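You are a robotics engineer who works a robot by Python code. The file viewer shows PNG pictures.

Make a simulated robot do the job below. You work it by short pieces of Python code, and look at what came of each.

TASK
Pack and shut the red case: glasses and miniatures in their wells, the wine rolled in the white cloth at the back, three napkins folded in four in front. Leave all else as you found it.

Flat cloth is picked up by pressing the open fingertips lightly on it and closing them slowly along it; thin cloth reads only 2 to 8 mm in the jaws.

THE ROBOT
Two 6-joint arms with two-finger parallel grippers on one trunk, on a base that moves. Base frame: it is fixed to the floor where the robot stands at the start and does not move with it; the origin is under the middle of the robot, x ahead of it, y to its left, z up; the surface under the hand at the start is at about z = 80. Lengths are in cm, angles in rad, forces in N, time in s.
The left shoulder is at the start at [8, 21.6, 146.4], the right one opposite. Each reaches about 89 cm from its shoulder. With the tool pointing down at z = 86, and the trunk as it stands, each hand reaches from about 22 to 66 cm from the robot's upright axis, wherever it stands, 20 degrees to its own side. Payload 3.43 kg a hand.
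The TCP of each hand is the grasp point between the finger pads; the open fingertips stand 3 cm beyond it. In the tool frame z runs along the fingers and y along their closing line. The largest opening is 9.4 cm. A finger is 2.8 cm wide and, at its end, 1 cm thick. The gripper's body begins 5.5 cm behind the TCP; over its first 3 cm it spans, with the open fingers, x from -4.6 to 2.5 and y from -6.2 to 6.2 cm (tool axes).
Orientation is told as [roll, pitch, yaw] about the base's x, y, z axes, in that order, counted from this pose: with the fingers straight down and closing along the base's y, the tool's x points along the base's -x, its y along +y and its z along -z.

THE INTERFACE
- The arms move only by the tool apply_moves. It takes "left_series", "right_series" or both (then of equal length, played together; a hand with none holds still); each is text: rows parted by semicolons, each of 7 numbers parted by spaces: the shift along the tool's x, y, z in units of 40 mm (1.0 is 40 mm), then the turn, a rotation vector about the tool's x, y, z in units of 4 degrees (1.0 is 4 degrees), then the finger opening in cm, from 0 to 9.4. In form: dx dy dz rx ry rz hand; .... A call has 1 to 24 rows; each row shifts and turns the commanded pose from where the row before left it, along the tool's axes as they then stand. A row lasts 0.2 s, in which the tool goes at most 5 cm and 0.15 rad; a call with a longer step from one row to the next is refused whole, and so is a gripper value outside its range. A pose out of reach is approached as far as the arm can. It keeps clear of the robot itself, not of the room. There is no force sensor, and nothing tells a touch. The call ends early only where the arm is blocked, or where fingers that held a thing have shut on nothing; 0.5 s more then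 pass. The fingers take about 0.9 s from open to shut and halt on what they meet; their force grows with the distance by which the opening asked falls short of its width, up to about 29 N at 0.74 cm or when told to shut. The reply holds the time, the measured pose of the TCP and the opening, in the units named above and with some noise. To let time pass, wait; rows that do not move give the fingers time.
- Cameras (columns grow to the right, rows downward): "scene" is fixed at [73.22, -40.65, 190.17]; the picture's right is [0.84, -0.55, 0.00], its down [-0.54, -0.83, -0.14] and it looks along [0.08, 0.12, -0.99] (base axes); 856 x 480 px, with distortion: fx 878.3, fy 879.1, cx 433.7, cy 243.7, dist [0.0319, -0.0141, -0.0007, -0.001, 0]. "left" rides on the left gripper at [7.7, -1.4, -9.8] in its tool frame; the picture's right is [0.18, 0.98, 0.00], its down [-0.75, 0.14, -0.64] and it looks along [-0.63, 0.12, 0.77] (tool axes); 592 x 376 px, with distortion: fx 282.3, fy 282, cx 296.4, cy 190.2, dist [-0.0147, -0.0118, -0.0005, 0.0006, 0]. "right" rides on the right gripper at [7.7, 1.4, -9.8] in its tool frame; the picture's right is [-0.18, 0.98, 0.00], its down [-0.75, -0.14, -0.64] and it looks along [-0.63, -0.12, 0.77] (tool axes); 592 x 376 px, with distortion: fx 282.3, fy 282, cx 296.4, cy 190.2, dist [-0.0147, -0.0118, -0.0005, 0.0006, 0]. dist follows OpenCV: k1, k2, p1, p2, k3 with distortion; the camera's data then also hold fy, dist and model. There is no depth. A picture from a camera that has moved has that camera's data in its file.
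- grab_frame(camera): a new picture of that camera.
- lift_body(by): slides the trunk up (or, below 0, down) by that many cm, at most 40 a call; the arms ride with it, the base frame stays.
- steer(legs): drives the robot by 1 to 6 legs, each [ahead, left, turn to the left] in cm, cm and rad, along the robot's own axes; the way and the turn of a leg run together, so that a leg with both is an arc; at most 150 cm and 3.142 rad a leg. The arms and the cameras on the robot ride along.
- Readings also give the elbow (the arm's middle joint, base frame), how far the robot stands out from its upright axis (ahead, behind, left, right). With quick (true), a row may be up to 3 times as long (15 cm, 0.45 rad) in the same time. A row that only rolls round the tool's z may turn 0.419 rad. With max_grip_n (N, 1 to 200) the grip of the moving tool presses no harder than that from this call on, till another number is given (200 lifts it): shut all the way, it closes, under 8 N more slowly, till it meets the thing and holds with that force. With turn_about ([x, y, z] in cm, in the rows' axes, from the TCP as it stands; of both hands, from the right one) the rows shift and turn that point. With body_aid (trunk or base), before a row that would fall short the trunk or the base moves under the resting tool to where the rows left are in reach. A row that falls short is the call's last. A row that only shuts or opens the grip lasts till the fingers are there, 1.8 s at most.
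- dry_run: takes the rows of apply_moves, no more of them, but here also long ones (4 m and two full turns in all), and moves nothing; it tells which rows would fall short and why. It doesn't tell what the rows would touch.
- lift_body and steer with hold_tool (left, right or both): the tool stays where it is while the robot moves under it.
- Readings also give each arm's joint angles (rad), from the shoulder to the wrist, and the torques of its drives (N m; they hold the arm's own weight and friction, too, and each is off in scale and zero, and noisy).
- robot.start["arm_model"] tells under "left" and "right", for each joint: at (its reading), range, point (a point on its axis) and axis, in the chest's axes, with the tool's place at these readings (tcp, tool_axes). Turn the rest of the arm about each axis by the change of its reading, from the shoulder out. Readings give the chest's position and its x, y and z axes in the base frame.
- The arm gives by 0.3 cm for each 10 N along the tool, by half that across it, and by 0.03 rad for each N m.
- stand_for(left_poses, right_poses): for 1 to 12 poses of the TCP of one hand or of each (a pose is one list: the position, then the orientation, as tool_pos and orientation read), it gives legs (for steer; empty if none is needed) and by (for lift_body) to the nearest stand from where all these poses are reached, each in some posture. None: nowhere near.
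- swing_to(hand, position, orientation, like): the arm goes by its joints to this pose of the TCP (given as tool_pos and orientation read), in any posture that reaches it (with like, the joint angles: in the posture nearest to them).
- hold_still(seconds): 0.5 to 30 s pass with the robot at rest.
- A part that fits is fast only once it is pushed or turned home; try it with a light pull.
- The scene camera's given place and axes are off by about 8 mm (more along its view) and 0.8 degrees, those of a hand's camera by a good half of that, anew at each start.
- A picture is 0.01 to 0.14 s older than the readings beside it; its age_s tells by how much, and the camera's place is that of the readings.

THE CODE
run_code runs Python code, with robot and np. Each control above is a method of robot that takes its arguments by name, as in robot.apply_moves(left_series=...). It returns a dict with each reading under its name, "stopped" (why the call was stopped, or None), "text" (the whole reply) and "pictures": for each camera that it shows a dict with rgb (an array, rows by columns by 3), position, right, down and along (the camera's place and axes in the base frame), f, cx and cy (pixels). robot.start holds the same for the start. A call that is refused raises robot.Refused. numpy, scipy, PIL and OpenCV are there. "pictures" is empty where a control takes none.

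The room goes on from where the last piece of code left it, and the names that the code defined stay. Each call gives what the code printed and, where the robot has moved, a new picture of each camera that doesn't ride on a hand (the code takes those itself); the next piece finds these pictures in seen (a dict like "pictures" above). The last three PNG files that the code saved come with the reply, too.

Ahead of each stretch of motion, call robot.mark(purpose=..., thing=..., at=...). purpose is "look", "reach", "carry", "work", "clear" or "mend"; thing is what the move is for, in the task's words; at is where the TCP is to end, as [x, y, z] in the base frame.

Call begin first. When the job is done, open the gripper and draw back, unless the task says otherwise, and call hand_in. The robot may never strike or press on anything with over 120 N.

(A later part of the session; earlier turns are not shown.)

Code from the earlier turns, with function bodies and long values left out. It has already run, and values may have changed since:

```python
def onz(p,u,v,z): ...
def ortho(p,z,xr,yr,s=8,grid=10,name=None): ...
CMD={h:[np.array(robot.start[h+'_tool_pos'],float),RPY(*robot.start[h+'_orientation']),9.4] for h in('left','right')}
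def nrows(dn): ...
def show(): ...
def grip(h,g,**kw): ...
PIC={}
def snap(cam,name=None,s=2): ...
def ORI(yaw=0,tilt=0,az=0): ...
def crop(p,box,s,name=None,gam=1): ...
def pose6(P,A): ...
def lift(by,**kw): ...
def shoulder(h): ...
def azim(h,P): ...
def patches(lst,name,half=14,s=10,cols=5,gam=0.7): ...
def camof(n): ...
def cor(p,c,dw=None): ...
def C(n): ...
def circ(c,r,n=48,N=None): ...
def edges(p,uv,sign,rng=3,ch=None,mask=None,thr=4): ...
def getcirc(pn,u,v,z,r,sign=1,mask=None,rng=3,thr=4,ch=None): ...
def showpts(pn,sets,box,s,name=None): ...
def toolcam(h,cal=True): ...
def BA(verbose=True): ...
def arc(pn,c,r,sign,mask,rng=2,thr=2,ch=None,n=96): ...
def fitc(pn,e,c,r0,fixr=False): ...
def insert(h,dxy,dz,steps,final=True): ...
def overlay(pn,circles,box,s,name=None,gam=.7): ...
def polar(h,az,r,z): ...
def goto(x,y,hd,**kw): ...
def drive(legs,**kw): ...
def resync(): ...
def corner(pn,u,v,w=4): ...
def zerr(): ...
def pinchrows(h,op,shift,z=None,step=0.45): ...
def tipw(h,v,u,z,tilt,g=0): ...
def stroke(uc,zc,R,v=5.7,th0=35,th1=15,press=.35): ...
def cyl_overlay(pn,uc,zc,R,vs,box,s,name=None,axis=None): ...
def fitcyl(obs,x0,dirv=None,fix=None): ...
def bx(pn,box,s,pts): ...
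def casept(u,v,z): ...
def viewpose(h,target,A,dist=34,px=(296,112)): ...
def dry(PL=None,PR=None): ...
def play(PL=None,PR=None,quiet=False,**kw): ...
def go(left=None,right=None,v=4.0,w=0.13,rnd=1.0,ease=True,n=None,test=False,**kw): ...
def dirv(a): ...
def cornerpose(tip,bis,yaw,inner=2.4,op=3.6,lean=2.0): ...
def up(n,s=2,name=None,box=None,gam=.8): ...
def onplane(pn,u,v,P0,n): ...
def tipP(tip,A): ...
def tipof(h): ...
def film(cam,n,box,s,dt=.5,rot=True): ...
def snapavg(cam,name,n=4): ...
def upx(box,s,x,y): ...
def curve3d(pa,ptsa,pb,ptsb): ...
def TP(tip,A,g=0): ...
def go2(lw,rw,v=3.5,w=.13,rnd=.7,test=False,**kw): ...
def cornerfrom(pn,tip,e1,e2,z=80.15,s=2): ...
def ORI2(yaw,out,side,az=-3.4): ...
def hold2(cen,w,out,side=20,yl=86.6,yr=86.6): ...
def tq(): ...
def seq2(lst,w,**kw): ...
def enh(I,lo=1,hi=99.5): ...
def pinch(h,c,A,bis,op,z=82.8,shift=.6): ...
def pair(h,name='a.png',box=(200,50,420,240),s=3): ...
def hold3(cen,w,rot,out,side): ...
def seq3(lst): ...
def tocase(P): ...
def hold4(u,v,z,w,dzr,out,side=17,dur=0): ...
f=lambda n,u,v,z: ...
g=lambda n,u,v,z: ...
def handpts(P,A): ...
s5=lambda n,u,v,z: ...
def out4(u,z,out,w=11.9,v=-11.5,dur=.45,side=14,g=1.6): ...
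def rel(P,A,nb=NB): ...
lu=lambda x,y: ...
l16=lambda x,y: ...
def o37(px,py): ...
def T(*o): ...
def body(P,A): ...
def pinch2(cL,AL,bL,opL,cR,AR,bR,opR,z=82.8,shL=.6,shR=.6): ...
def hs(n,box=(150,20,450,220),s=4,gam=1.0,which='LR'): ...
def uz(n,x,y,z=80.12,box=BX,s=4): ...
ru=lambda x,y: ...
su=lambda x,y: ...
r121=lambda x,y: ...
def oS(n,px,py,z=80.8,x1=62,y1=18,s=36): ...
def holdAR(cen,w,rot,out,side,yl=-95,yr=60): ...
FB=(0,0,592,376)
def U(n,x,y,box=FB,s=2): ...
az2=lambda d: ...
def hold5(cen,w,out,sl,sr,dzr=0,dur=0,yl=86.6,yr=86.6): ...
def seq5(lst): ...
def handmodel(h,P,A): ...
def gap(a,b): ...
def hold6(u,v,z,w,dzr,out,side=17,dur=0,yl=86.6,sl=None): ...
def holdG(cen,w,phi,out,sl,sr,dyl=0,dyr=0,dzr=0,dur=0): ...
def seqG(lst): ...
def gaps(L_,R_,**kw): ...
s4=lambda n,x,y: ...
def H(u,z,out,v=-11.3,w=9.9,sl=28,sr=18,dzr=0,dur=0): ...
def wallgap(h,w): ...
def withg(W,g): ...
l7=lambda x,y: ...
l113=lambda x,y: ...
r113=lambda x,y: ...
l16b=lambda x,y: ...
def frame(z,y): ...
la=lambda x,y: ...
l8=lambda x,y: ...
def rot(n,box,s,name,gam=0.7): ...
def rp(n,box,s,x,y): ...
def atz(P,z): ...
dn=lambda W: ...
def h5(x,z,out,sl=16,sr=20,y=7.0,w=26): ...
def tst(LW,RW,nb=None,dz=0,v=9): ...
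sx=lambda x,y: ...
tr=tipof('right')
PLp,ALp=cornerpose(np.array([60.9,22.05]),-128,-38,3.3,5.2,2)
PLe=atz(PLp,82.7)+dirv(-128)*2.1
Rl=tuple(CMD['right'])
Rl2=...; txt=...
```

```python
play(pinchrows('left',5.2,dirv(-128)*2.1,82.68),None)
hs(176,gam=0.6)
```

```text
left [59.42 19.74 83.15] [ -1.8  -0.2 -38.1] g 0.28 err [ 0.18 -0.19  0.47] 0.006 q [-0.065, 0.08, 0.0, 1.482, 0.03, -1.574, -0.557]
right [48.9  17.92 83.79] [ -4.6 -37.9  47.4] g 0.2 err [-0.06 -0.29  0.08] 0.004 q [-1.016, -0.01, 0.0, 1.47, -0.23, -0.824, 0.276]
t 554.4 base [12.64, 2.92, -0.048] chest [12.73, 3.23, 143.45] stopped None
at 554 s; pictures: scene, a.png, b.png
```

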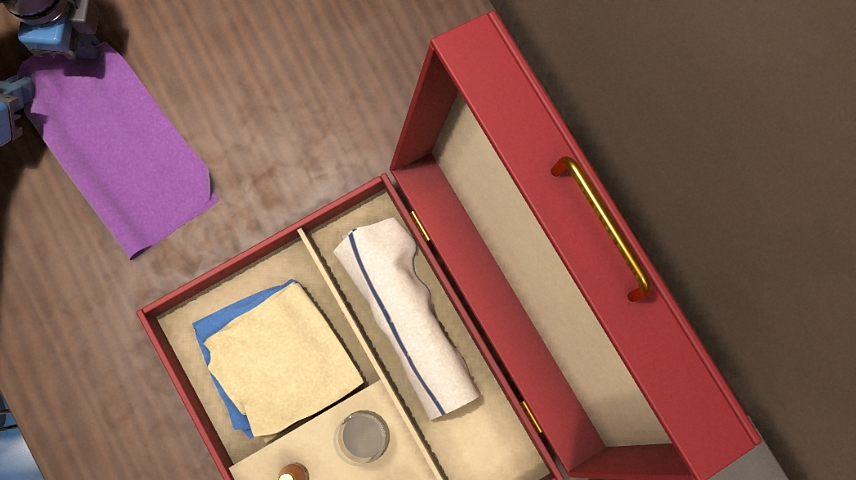

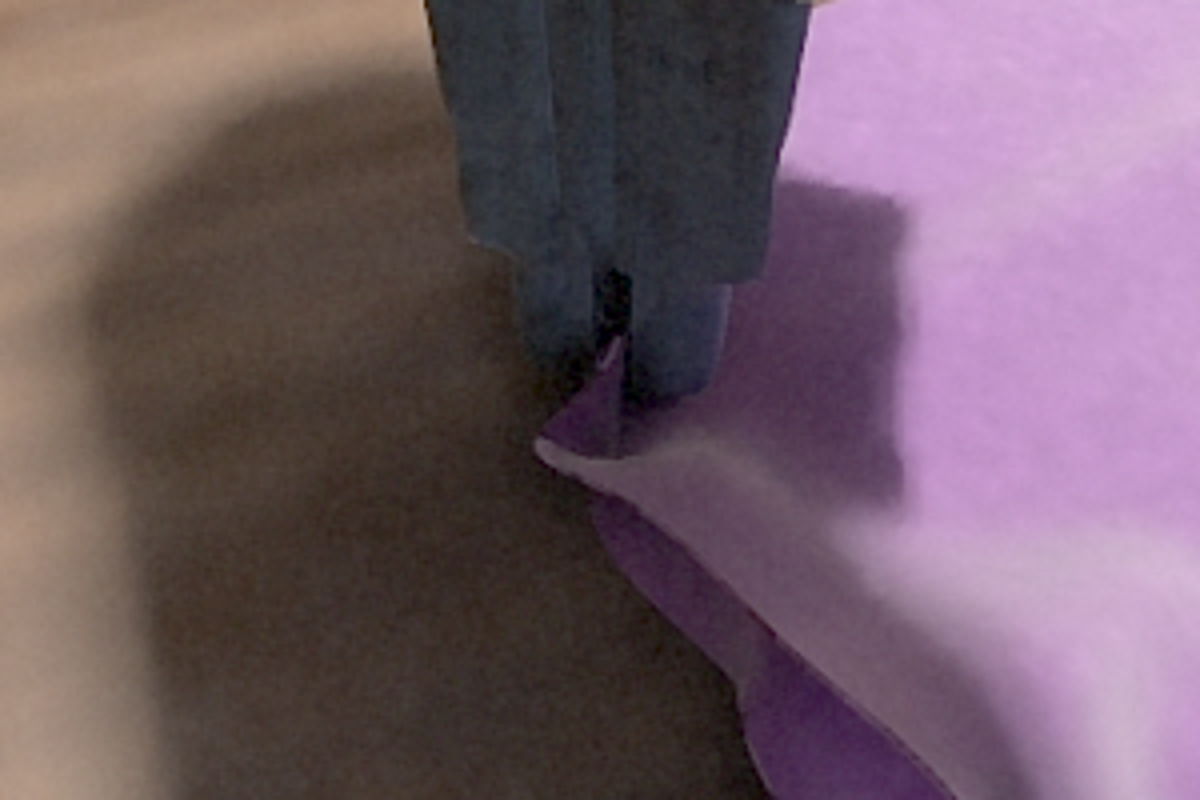

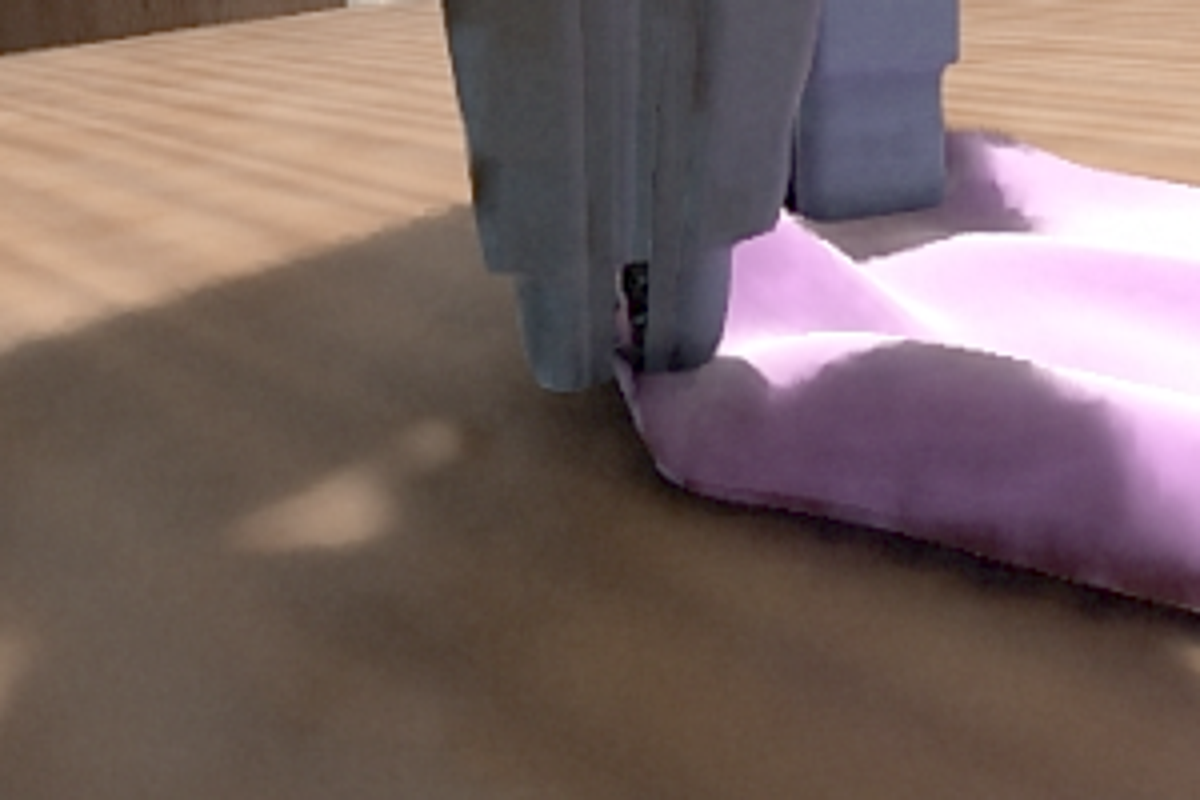

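```python
robot.mark(purpose='carry',thing='purple napkin, folded in half, to the front compartment',at=[55,19.7,87.3])
lift(4.2)
hs(177,gam=0.6)
print(tipof('left'),tipof('right'))
```

```text
left [59.31 19.66 86.85] [ -2.1  -0.1 -38.1] g 0.24 err [0. 0. 0.] 0.0 q [-0.066, 0.079, 0.0, 1.471, 0.031, -1.567, -0.557]
right [49.   17.96 87.95] [ -4.5 -37.8  47.3] g 0.2 err [0. 0. 0.] 0.0 q [-1.016, -0.01, 0.0, 1.471, -0.23, -0.827, 0.274]
t 555.6 base [12.64, 2.91, -0.048] chest [12.86, 3.27, 147.58] stopped None
[59.24624033 19.56897235 83.85205926] [50.41693131 19.14764373 85.58741497]
at 556 s; pictures: scene, a.png, b.png
```

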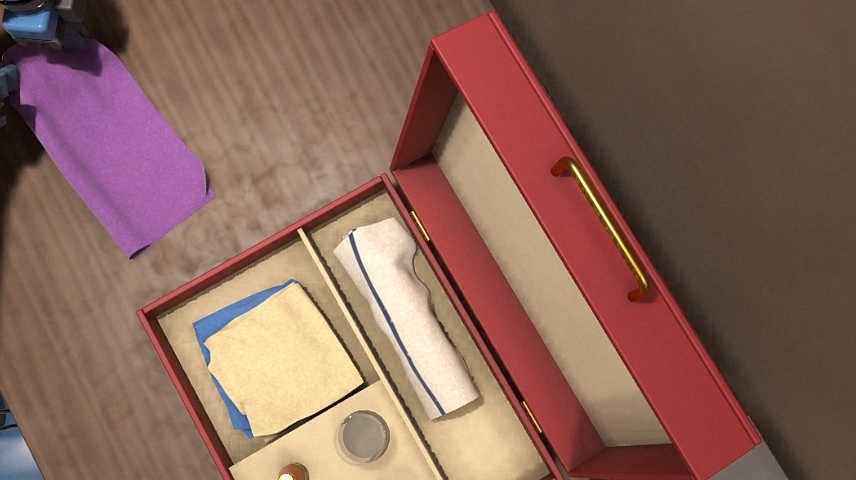

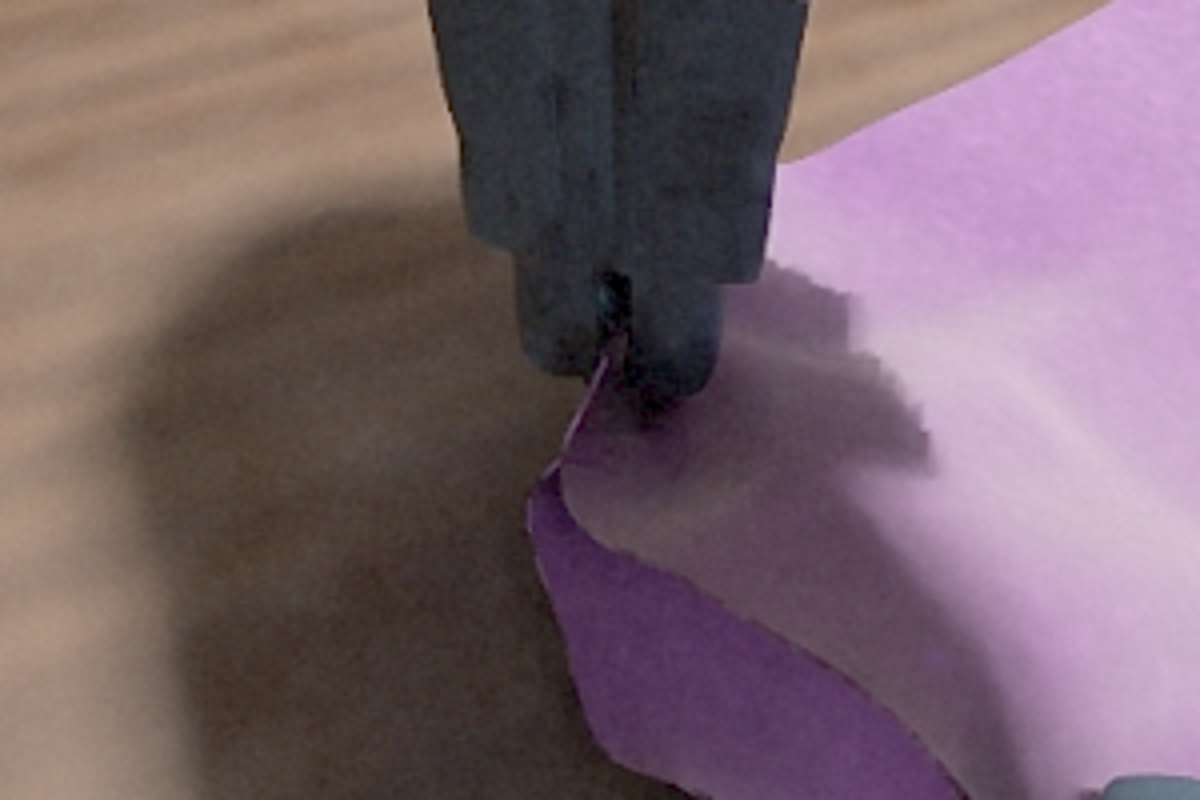

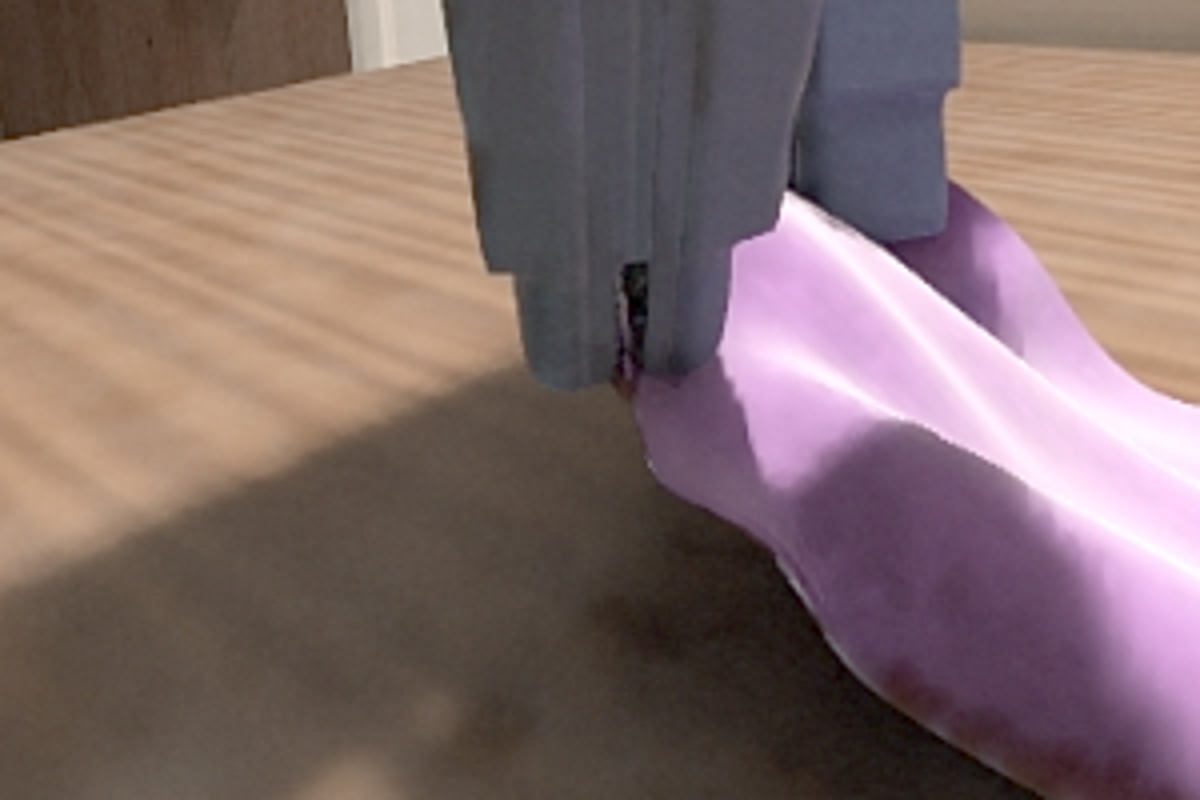

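```python
CARRY=[((58.3,14.3,91.5),9.3,12,3,8,35,-35,25),((60,7.5,100),9.5,42,12,18,30,-20,10),((58,-1,110),9.7,70,28,26,22,-5,0),(casept(5,-10.7,114.2),10.0,86.6,35,28,18)]
Lc,Rc=seqG(CARRY); print(gaps(Lc,Rc))
if go2(Lc,Rc,v=3.2,test=True):
    go2(Lc,Rc,v=3.2)
    snapavg('scene','S178',3)
    hs(178,box=FB,s=2,gam=0.8)
```

```text
[2.6, 3.2, 3.3, 3.1, 3.0, 3.1, 3.2, 3.5, 3.8, 3.9, 3.8, 3.8, 3.8, 3.8, 4.0, 3.9, 3.9, 3.8, 3.8, 3.8, 3.8, 3.8, 3.8]
24 rows; tip distance [ 9. 10.] every row is in reach
24 rows; tip distance [ 9. 10.] every row is in reach
left [ 51.89 -18.99 116.2 ] [-38.4  22.4  69.8] g 0.24 err [ 0.05 -0.13 -0.17] 0.005 q [-0.981, 0.246, 0.0, 2.028, -0.154, -1.527, 2.327]
right [ 51.03 -31.15 116.48] [-36.3 -14.6  97.3] g 0.2 err [ 0.04  0.02 -0.06] 0.003 q [0.705, -0.023, 0.0, 2.433, 0.707, -2.018, -1.918]
t 561.1 base [12.64, 2.92, -0.048] chest [12.81, 3.32, 147.58] stopped None
at 563 s; pictures: scene, a.png, b.png
```

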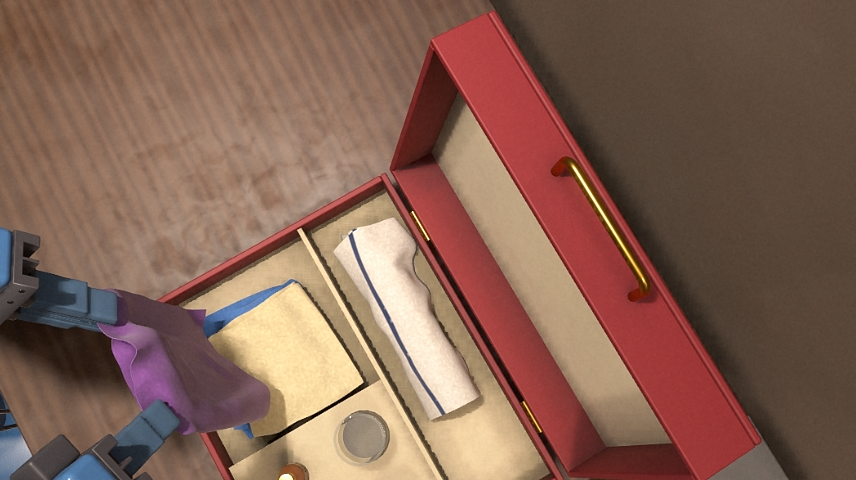

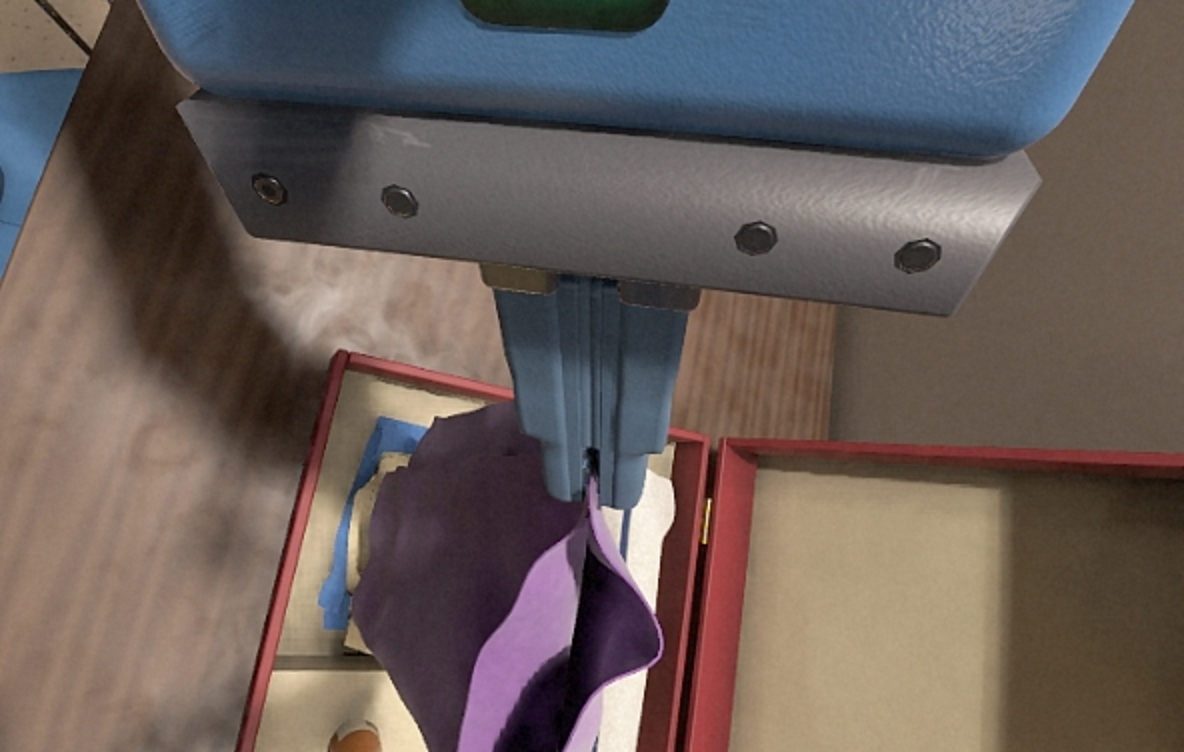

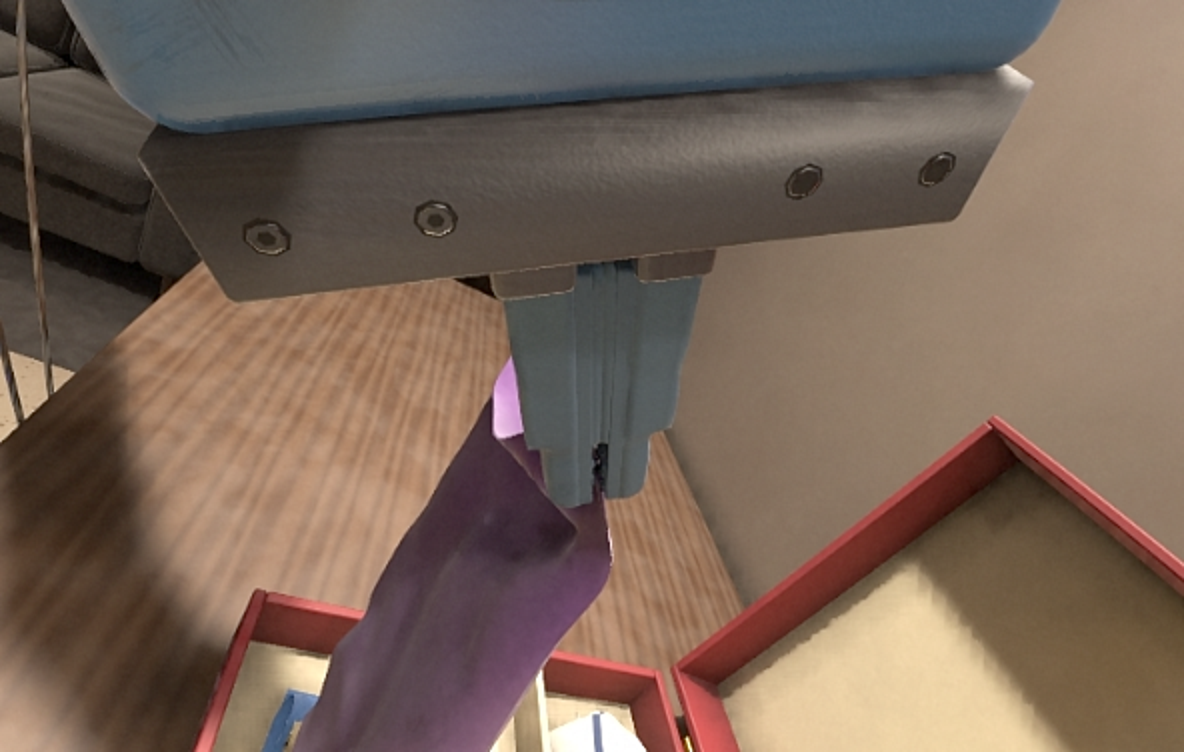

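```python
crop(PIC['S178'],(90,270,310,460),5,'a.png',0.8)
rot('L178',(150,180,300,376),5,'b.png',0.6)
def sp(n,x,y): return (C(n),x,y)
for x,y in [(205,311),(268,392),(266,418)]:
    print([np.round(tocase(onz(C('S178'),x,y,z)),1).tolist() for z in (85,87,89)])
for x,y in [(435,418),(410,463),(383,472),(352,612),(372,650)]:
    print([np.round(tocase(onz(*U('L178',x,y),z)),1).tolist() for z in (85,87,89)])
```

```text
[[7.2, -4.0, 85.0], [7.6, -4.4, 87.0], [7.9, -4.8, 89.0]]
[[9.1, -16.1, 85.0], [9.5, -16.3, 87.0], [9.8, -16.5, 89.0]]
[[7.5, -18.6, 85.0], [7.9, -18.8, 87.0], [8.2, -18.9, 89.0]]
[[7.5, -3.6, 85.0], [7.0, -3.8, 87.0], [6.5, -3.9, 89.0]]
[[6.4, -7.1, 85.0], [6.0, -7.1, 87.0], [5.6, -7.1, 89.0]]
[[4.7, -8.0, 85.0], [4.4, -8.0, 87.0], [4.0, -7.9, 89.0]]
[[4.8, -17.4, 85.0], [4.4, -16.9, 87.0], [4.1, -16.4, 89.0]]
[[6.6, -19.8, 85.0], [6.2, -19.2, 87.0], [5.7, -18.6, 89.0]]
at 563 s; pictures: a.png, b.png
```

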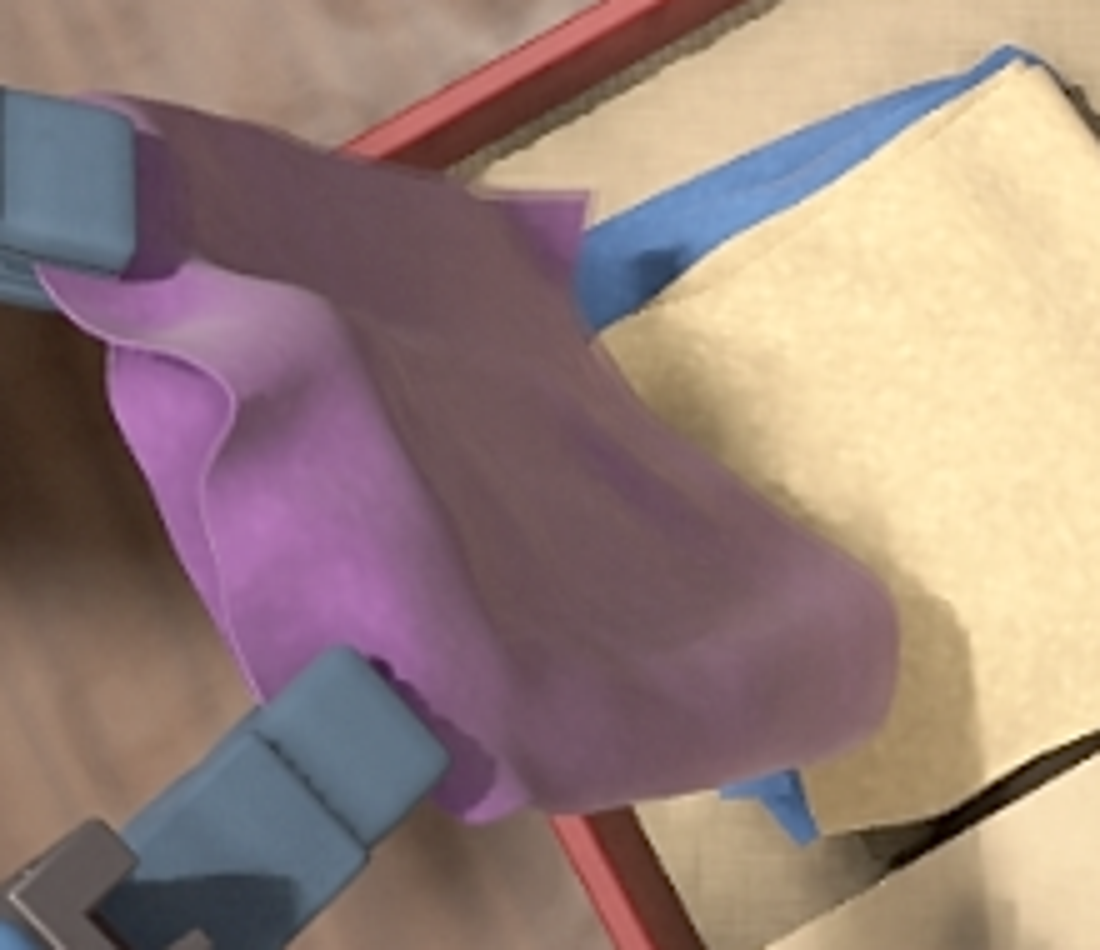

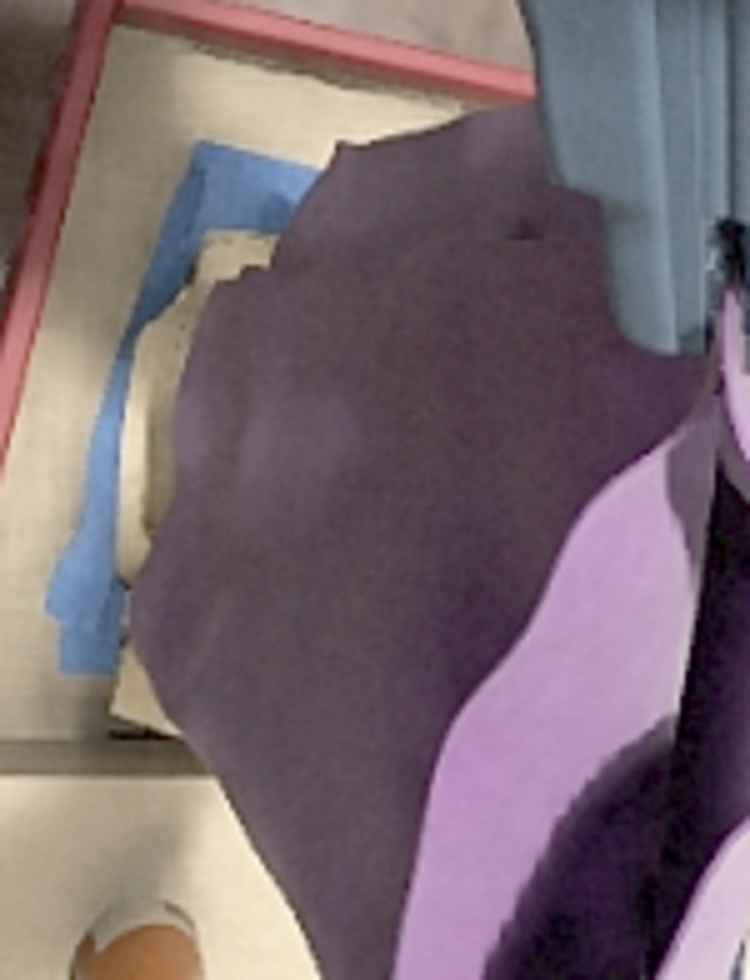

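```python
vv=-11.7
LAY=[H(3.0,111.2,32,vv,w=10.2),H(3.8,108.2,29,vv,w=10.3),H(9.3,105.6,25,vv,w=10.3),H(16.8,101,18,vv-.1,w=10.3),H(22.2,96,11,vv-.2,w=10.3)]
Ll,Rl_=seqG(LAY); print(gaps(Ll,Rl_)); print([wallgap('right',r) for r in Rl_[-2:]])
if go2(Ll,Rl_,v=2.2,test=True):
    robot.mark(purpose='carry',thing='purple napkin: lay its lower half on the stack',at=[float(x) for x in casept(22.2,vv,98.7)])
    go2(Ll,Rl_,v=2.2)
    snapavg('scene','S179',3)
    crop(PIC['S179'],(130,200,430,480),4,'c.png',0.8)
    hs(179,box=FB,s=2,gam=0.8)
```

```text
[3.9, 4.1, 4.1, 4.1, 4.1, 4.1, 4.1, 4.1, 4.1, 4.1]
[[21.6, 23.4, 18.3, 17.7, 14.7, 13.2], [22.0, 20.2, 13.7, 11.9, 14.1, 8.8]]
15 rows; tip distance [10.1 10.3] left hand would fall short: row 2 (row 2: the arm would meet the robot's body; short by 1.5 cm and 0.017 rad; another posture of the arm reaches the last pose; with body_aid the robot looks for a place from which the rows are in reach)
at 563 s; pictures: scene
```

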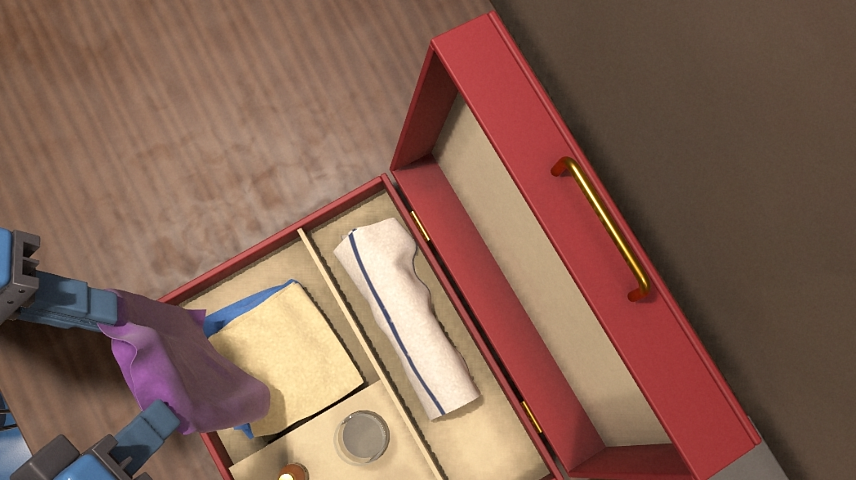

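```python
def mk(vv,sl,o0):
    LAY=[H(3.2,111.2,o0,vv+.2,w=10.2,sl=sl),H(3.9,108.2,o0-3,vv,w=10.3,sl=sl),H(9.3,105.6,24,vv,w=10.3,sl=(sl+28)/2),H(16.8,101,18,vv-.1,w=10.3),H(22.2,96,11,vv-.2,w=10.3)]
    return LAY
FOLD=[H(22.6,93.2,10,-12,w=10.3),H(18.5,92.8,13,-12.2,w=10.3),H(13.5,91.3,18,-12.3,w=10.3,sl=28,sr=18),H(9.6,88.5,21,-12.4,w=10.3,sl=28,sr=17),H(7.1,85.2,23,-12.4,w=10.3,sl=28,sr=16),H(4.6,84.7,17,-12.4,w=10.4,sl=28,sr=15)]
for vv,sl,o0 in [(-11.7,32,32),(-11.7,32,30),(-11.4,31,31),(-11.2,30,30)]:
    print(vv,sl,o0); go2(*seqG(mk(vv,sl,o0)),v=2.2,test=True)
go2(*seqG(mk(-11.7,32,30)+FOLD),v=3.2,test=True)
```

```text
-11.7 32 32
15 rows; tip distance [10.1 10.3] every row is in reach
-11.7 32 30
15 rows; tip distance [10.1 10.3] right hand would fall short: row 2 (row 2: joint 5 at its end (1 is at the shoulder); short by 1.9 cm and 0.052 rad; another posture of the arm reaches the last pose; with body_aid the robot looks for a place from which the rows are in reach)
-11.4 31 31
15 rows; tip distance [10.1 10.3] every row is in reach
-11.2 30 30
15 rows; tip distance [10.1 10.3] right hand would fall short: row 2 (row 2: joint 5 at its end (1 is at the shoulder); short by 1.9 cm and 0.052 rad; another posture of the arm reaches the last pose; with body_aid the robot looks for a place from which the rows are in reach)
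18 rows; tip distance [10.1 10.4] right hand would fall short: row 1 (row 1: joint 5 at its end (1 is at the shoulder); short by 0.8 cm and 0.035 rad; another posture of the arm reaches the last pose; with body_aid the robot looks for a place from which the rows are in reach)
at 563 s; pictures: scene
```

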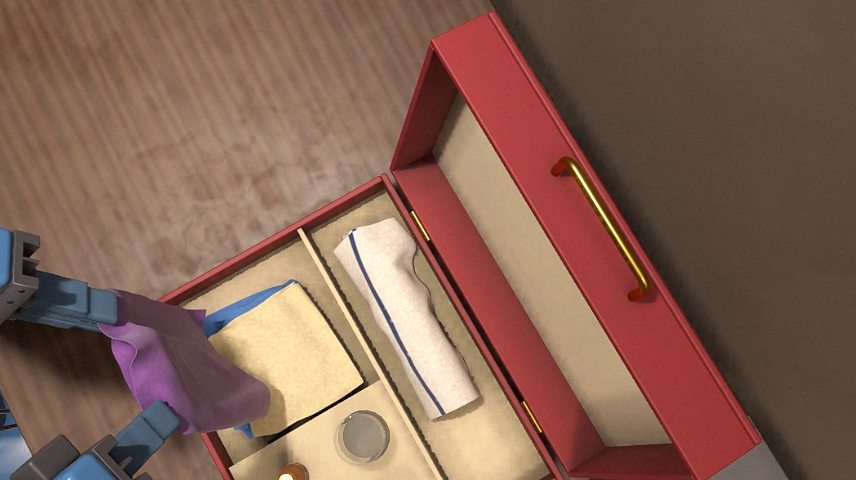

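```python
Ll,Rl_=seqG(mk(-11.7,32,32))
robot.mark(purpose='carry',thing='purple napkin: lay its lower half on the stack',at=[float(x) for x in casept(22.2,-11.9,98.7)])
go2(Ll,Rl_,v=2.2)
snapavg('scene','S179',3)
crop(PIC['S179'],(130,200,430,480),4,'c.png',0.8)
hs(179,box=FB,s=2,gam=0.8)
```

```text
15 rows; tip distance [10.1 10.3] every row is in reach
left [ 70.05 -20.95  98.42] [-12.6  27.   80.6] g 0.24 err [ 0.1   0.05 -0.18] 0.009 q [-0.623, 0.707, 0.0, 0.785, 0.328, -1.08, 2.032]
right [ 69.25 -33.61  98.73] [-11.5 -17.7  90.4] g 0.2 err [ 0.08  0.   -0.07] 0.005 q [0.393, 0.417, 0.0, 1.33, 0.365, -1.682, -1.929]
t 566.0 base [12.65, 2.91, -0.048] chest [12.83, 3.24, 147.58] stopped None
at 566 s; pictures: scene, c.png, a.png, b.png
```

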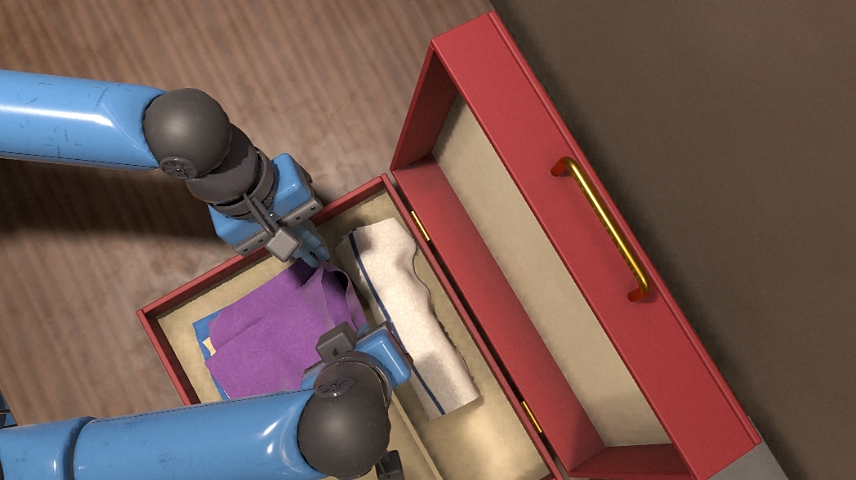

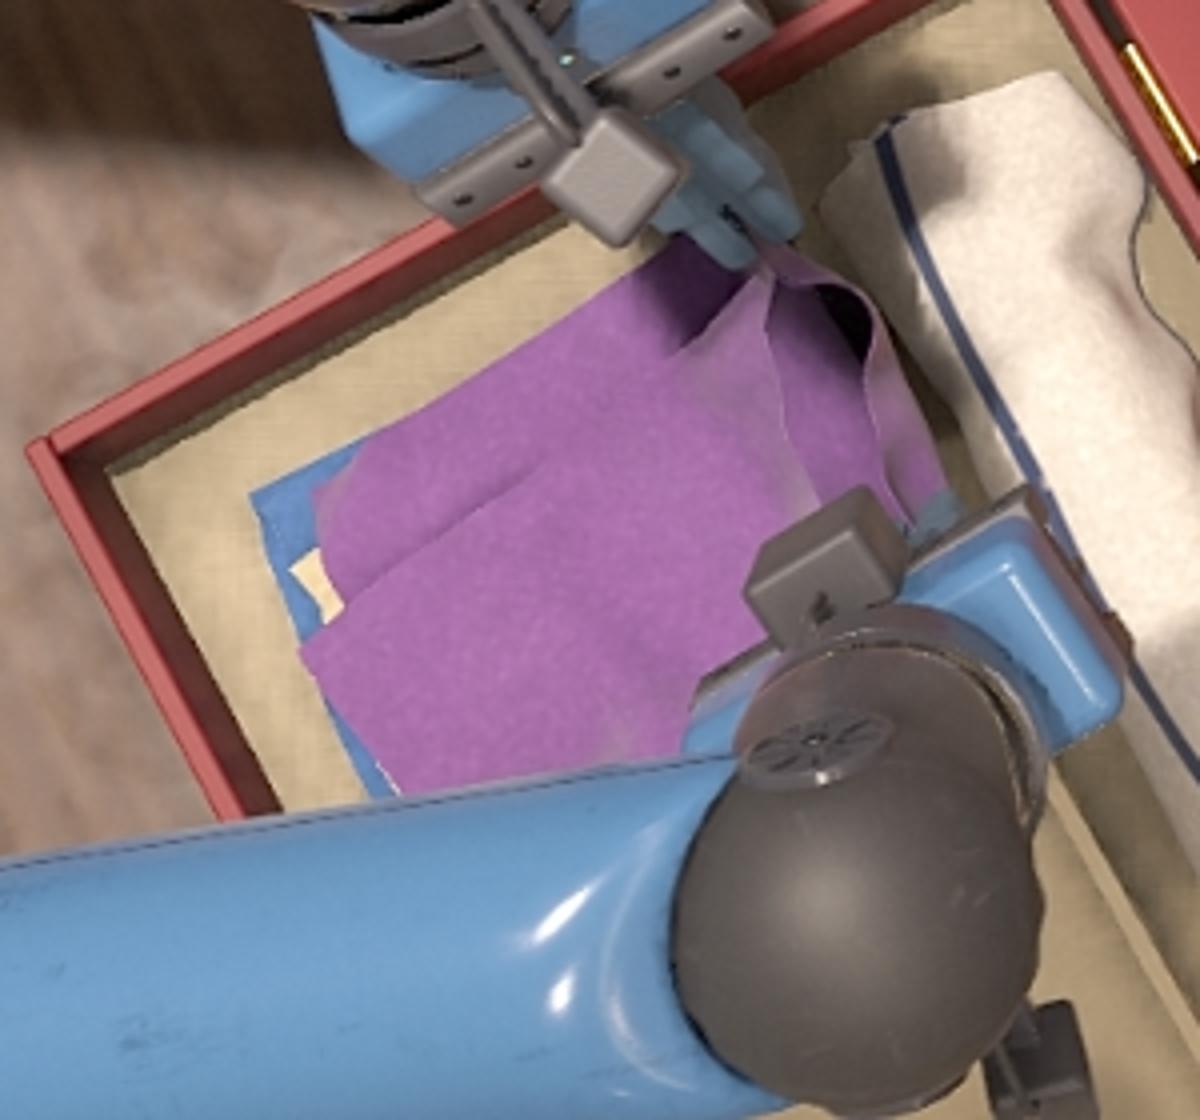

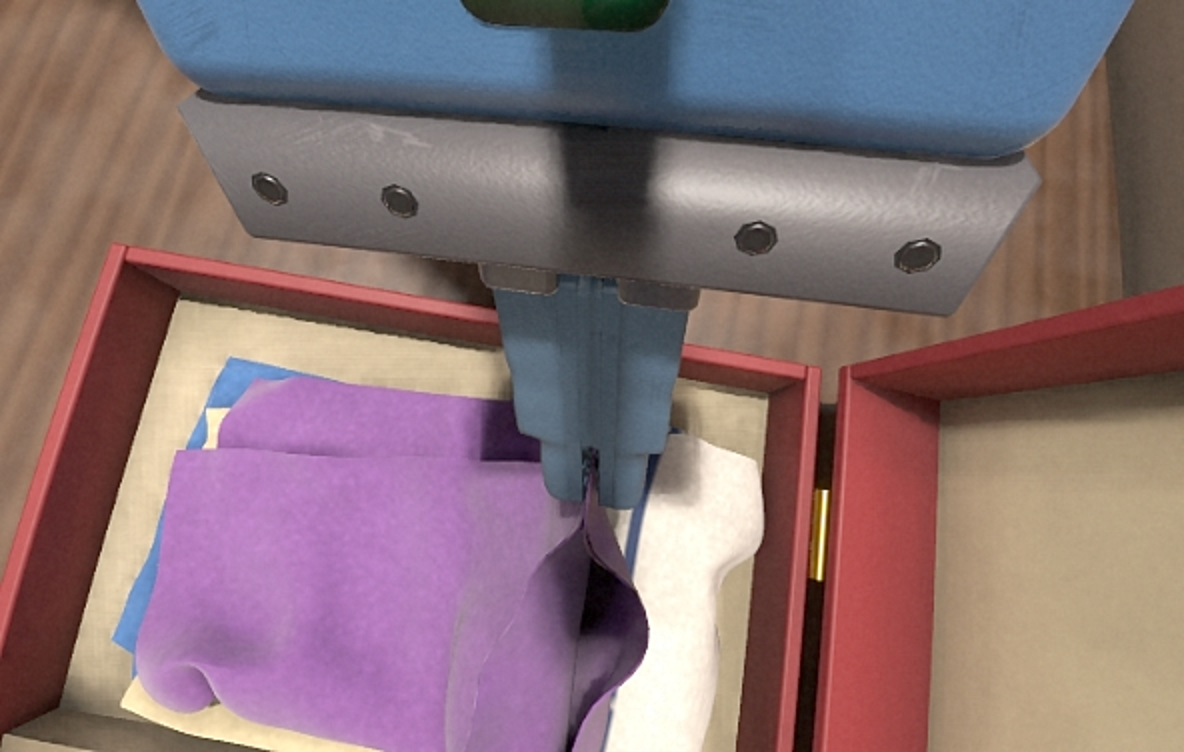

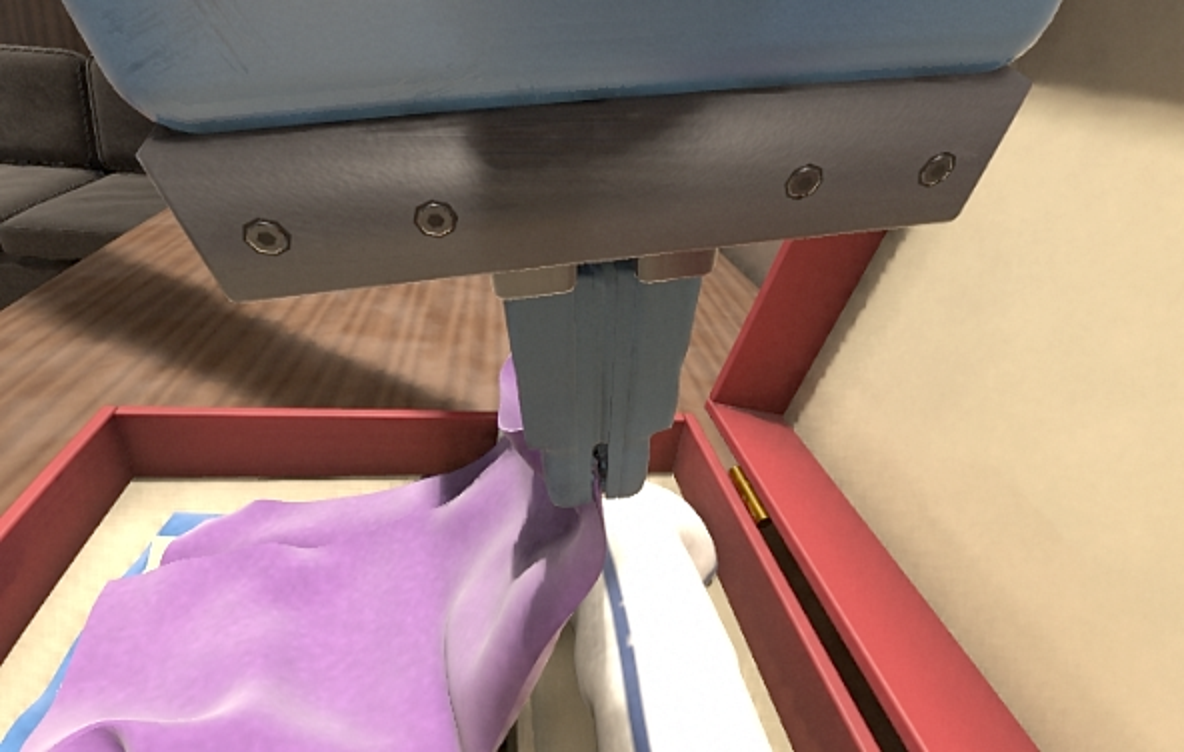

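```python
for nm,(x,y,z) in dict(topL=(176,450,83),botL=(252,381,82.6),botL2=(220,420,82.6),botside=(500,400,82.6),topside=(450,460,83.2),nearR=(137,655,83.3),nearR2=(185,710,83),right=(330,740,83.2)).items():
    print(nm,np.round(tocase(onz(*U('L179',x,y),z)),1))
T(U('L179',176,450),(C('S179'),130+301/4,200+652/4))
print(np.round(tocase(tipof('left')),1),np.round(tocase(tipof('right')),1))
ortho(C('L179'),83,(46,76),(-42,-12),s=28,grid=5,name='a.png')
```

```text
topL [ 4.1 -8.9 83. ]
botL [ 6.4 -5.1 82.6]
botL2 [ 5.5 -7.2 82.6]
botside [18.3 -4.  82.6]
topside [16.6 -7.3 83.2]
nearR [  5.1 -17.7  83.3]
nearR2 [  7.5 -19.7  83. ]
right [ 13.9 -19.9  83.2]
[ 51.84 -23.57  82.29] [0.09, 0.09]
[22.3 -6.7 95.8] [ 22.3 -17.   95.9]
at 566 s; pictures: a.png
```

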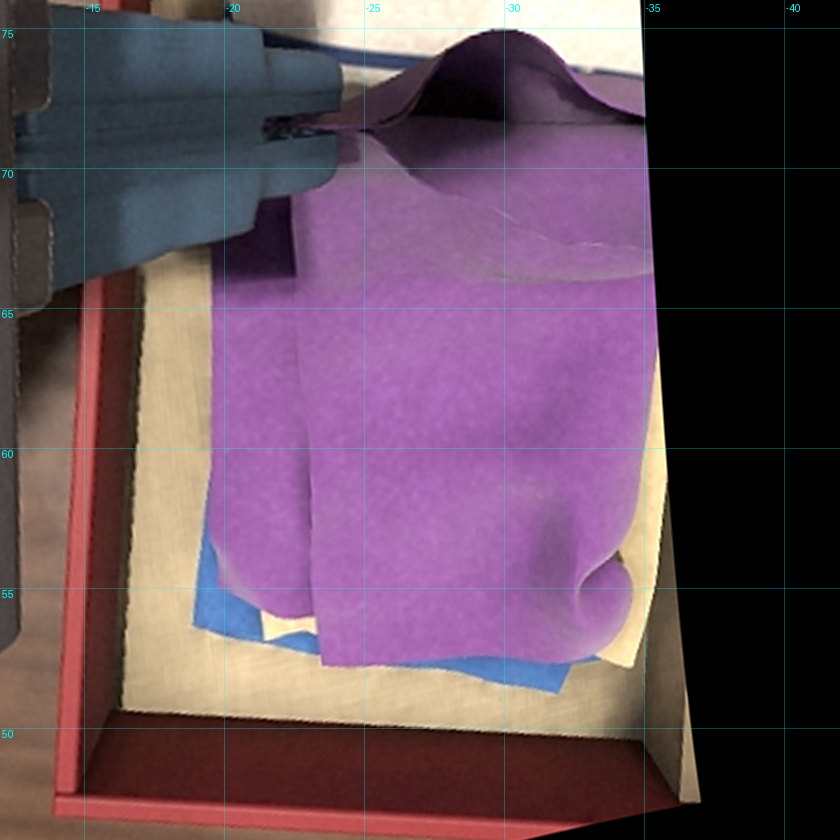

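```python
UP=[H(17,101.5,18,-11.8,w=10.3),H(10.5,107.5,26,-11.7,w=10.3,sl=30),H(6.5,111.5,32,-11.7,w=10.3,sl=31),H(5,114.2,35,-11.7,w=10.3,sl=31)]
Lu,Ru=seqG(UP)
if go2(Lu,Ru,v=2.6,test=True):
    robot.mark(purpose='mend',thing='purple napkin: lift it off to lay the rolled-under end flat',at=[float(x) for x in casept(-5.5,-11.7,116.5)])
    go2(Lu,Ru,v=2.6)
    snapavg('scene','S180',3)
    crop(PIC['S180'],(90,250,390,480),4,'c.png',0.8)
    hs(180,box=FB,s=2,gam=0.7,which='L')
```

```text
11 rows; tip distance [10.3 10.3] every row is in reach
11 rows; tip distance [10.3 10.3] every row is in reach
left [ 51.88 -19.75 116.13] [-39.1  24.6  67.8] g 0.24 err [ 0.04 -0.17 -0.18] 0.008 q [-0.97, 0.239, 0.0, 2.021, -0.108, -1.478, 2.318]
right [ 51.04 -32.34 116.25] [-36.9 -14.7  97.3] g 0.2 err [ 0.12 -0.02 -0.29] 0.009 q [0.74, -0.012, 0.0, 2.41, 0.724, -2.014, -1.946]
t 568.9 base [12.64, 2.91, -0.048] chest [12.85, 3.22, 147.58] stopped None
at 570 s; pictures: scene, c.png, a.png
```

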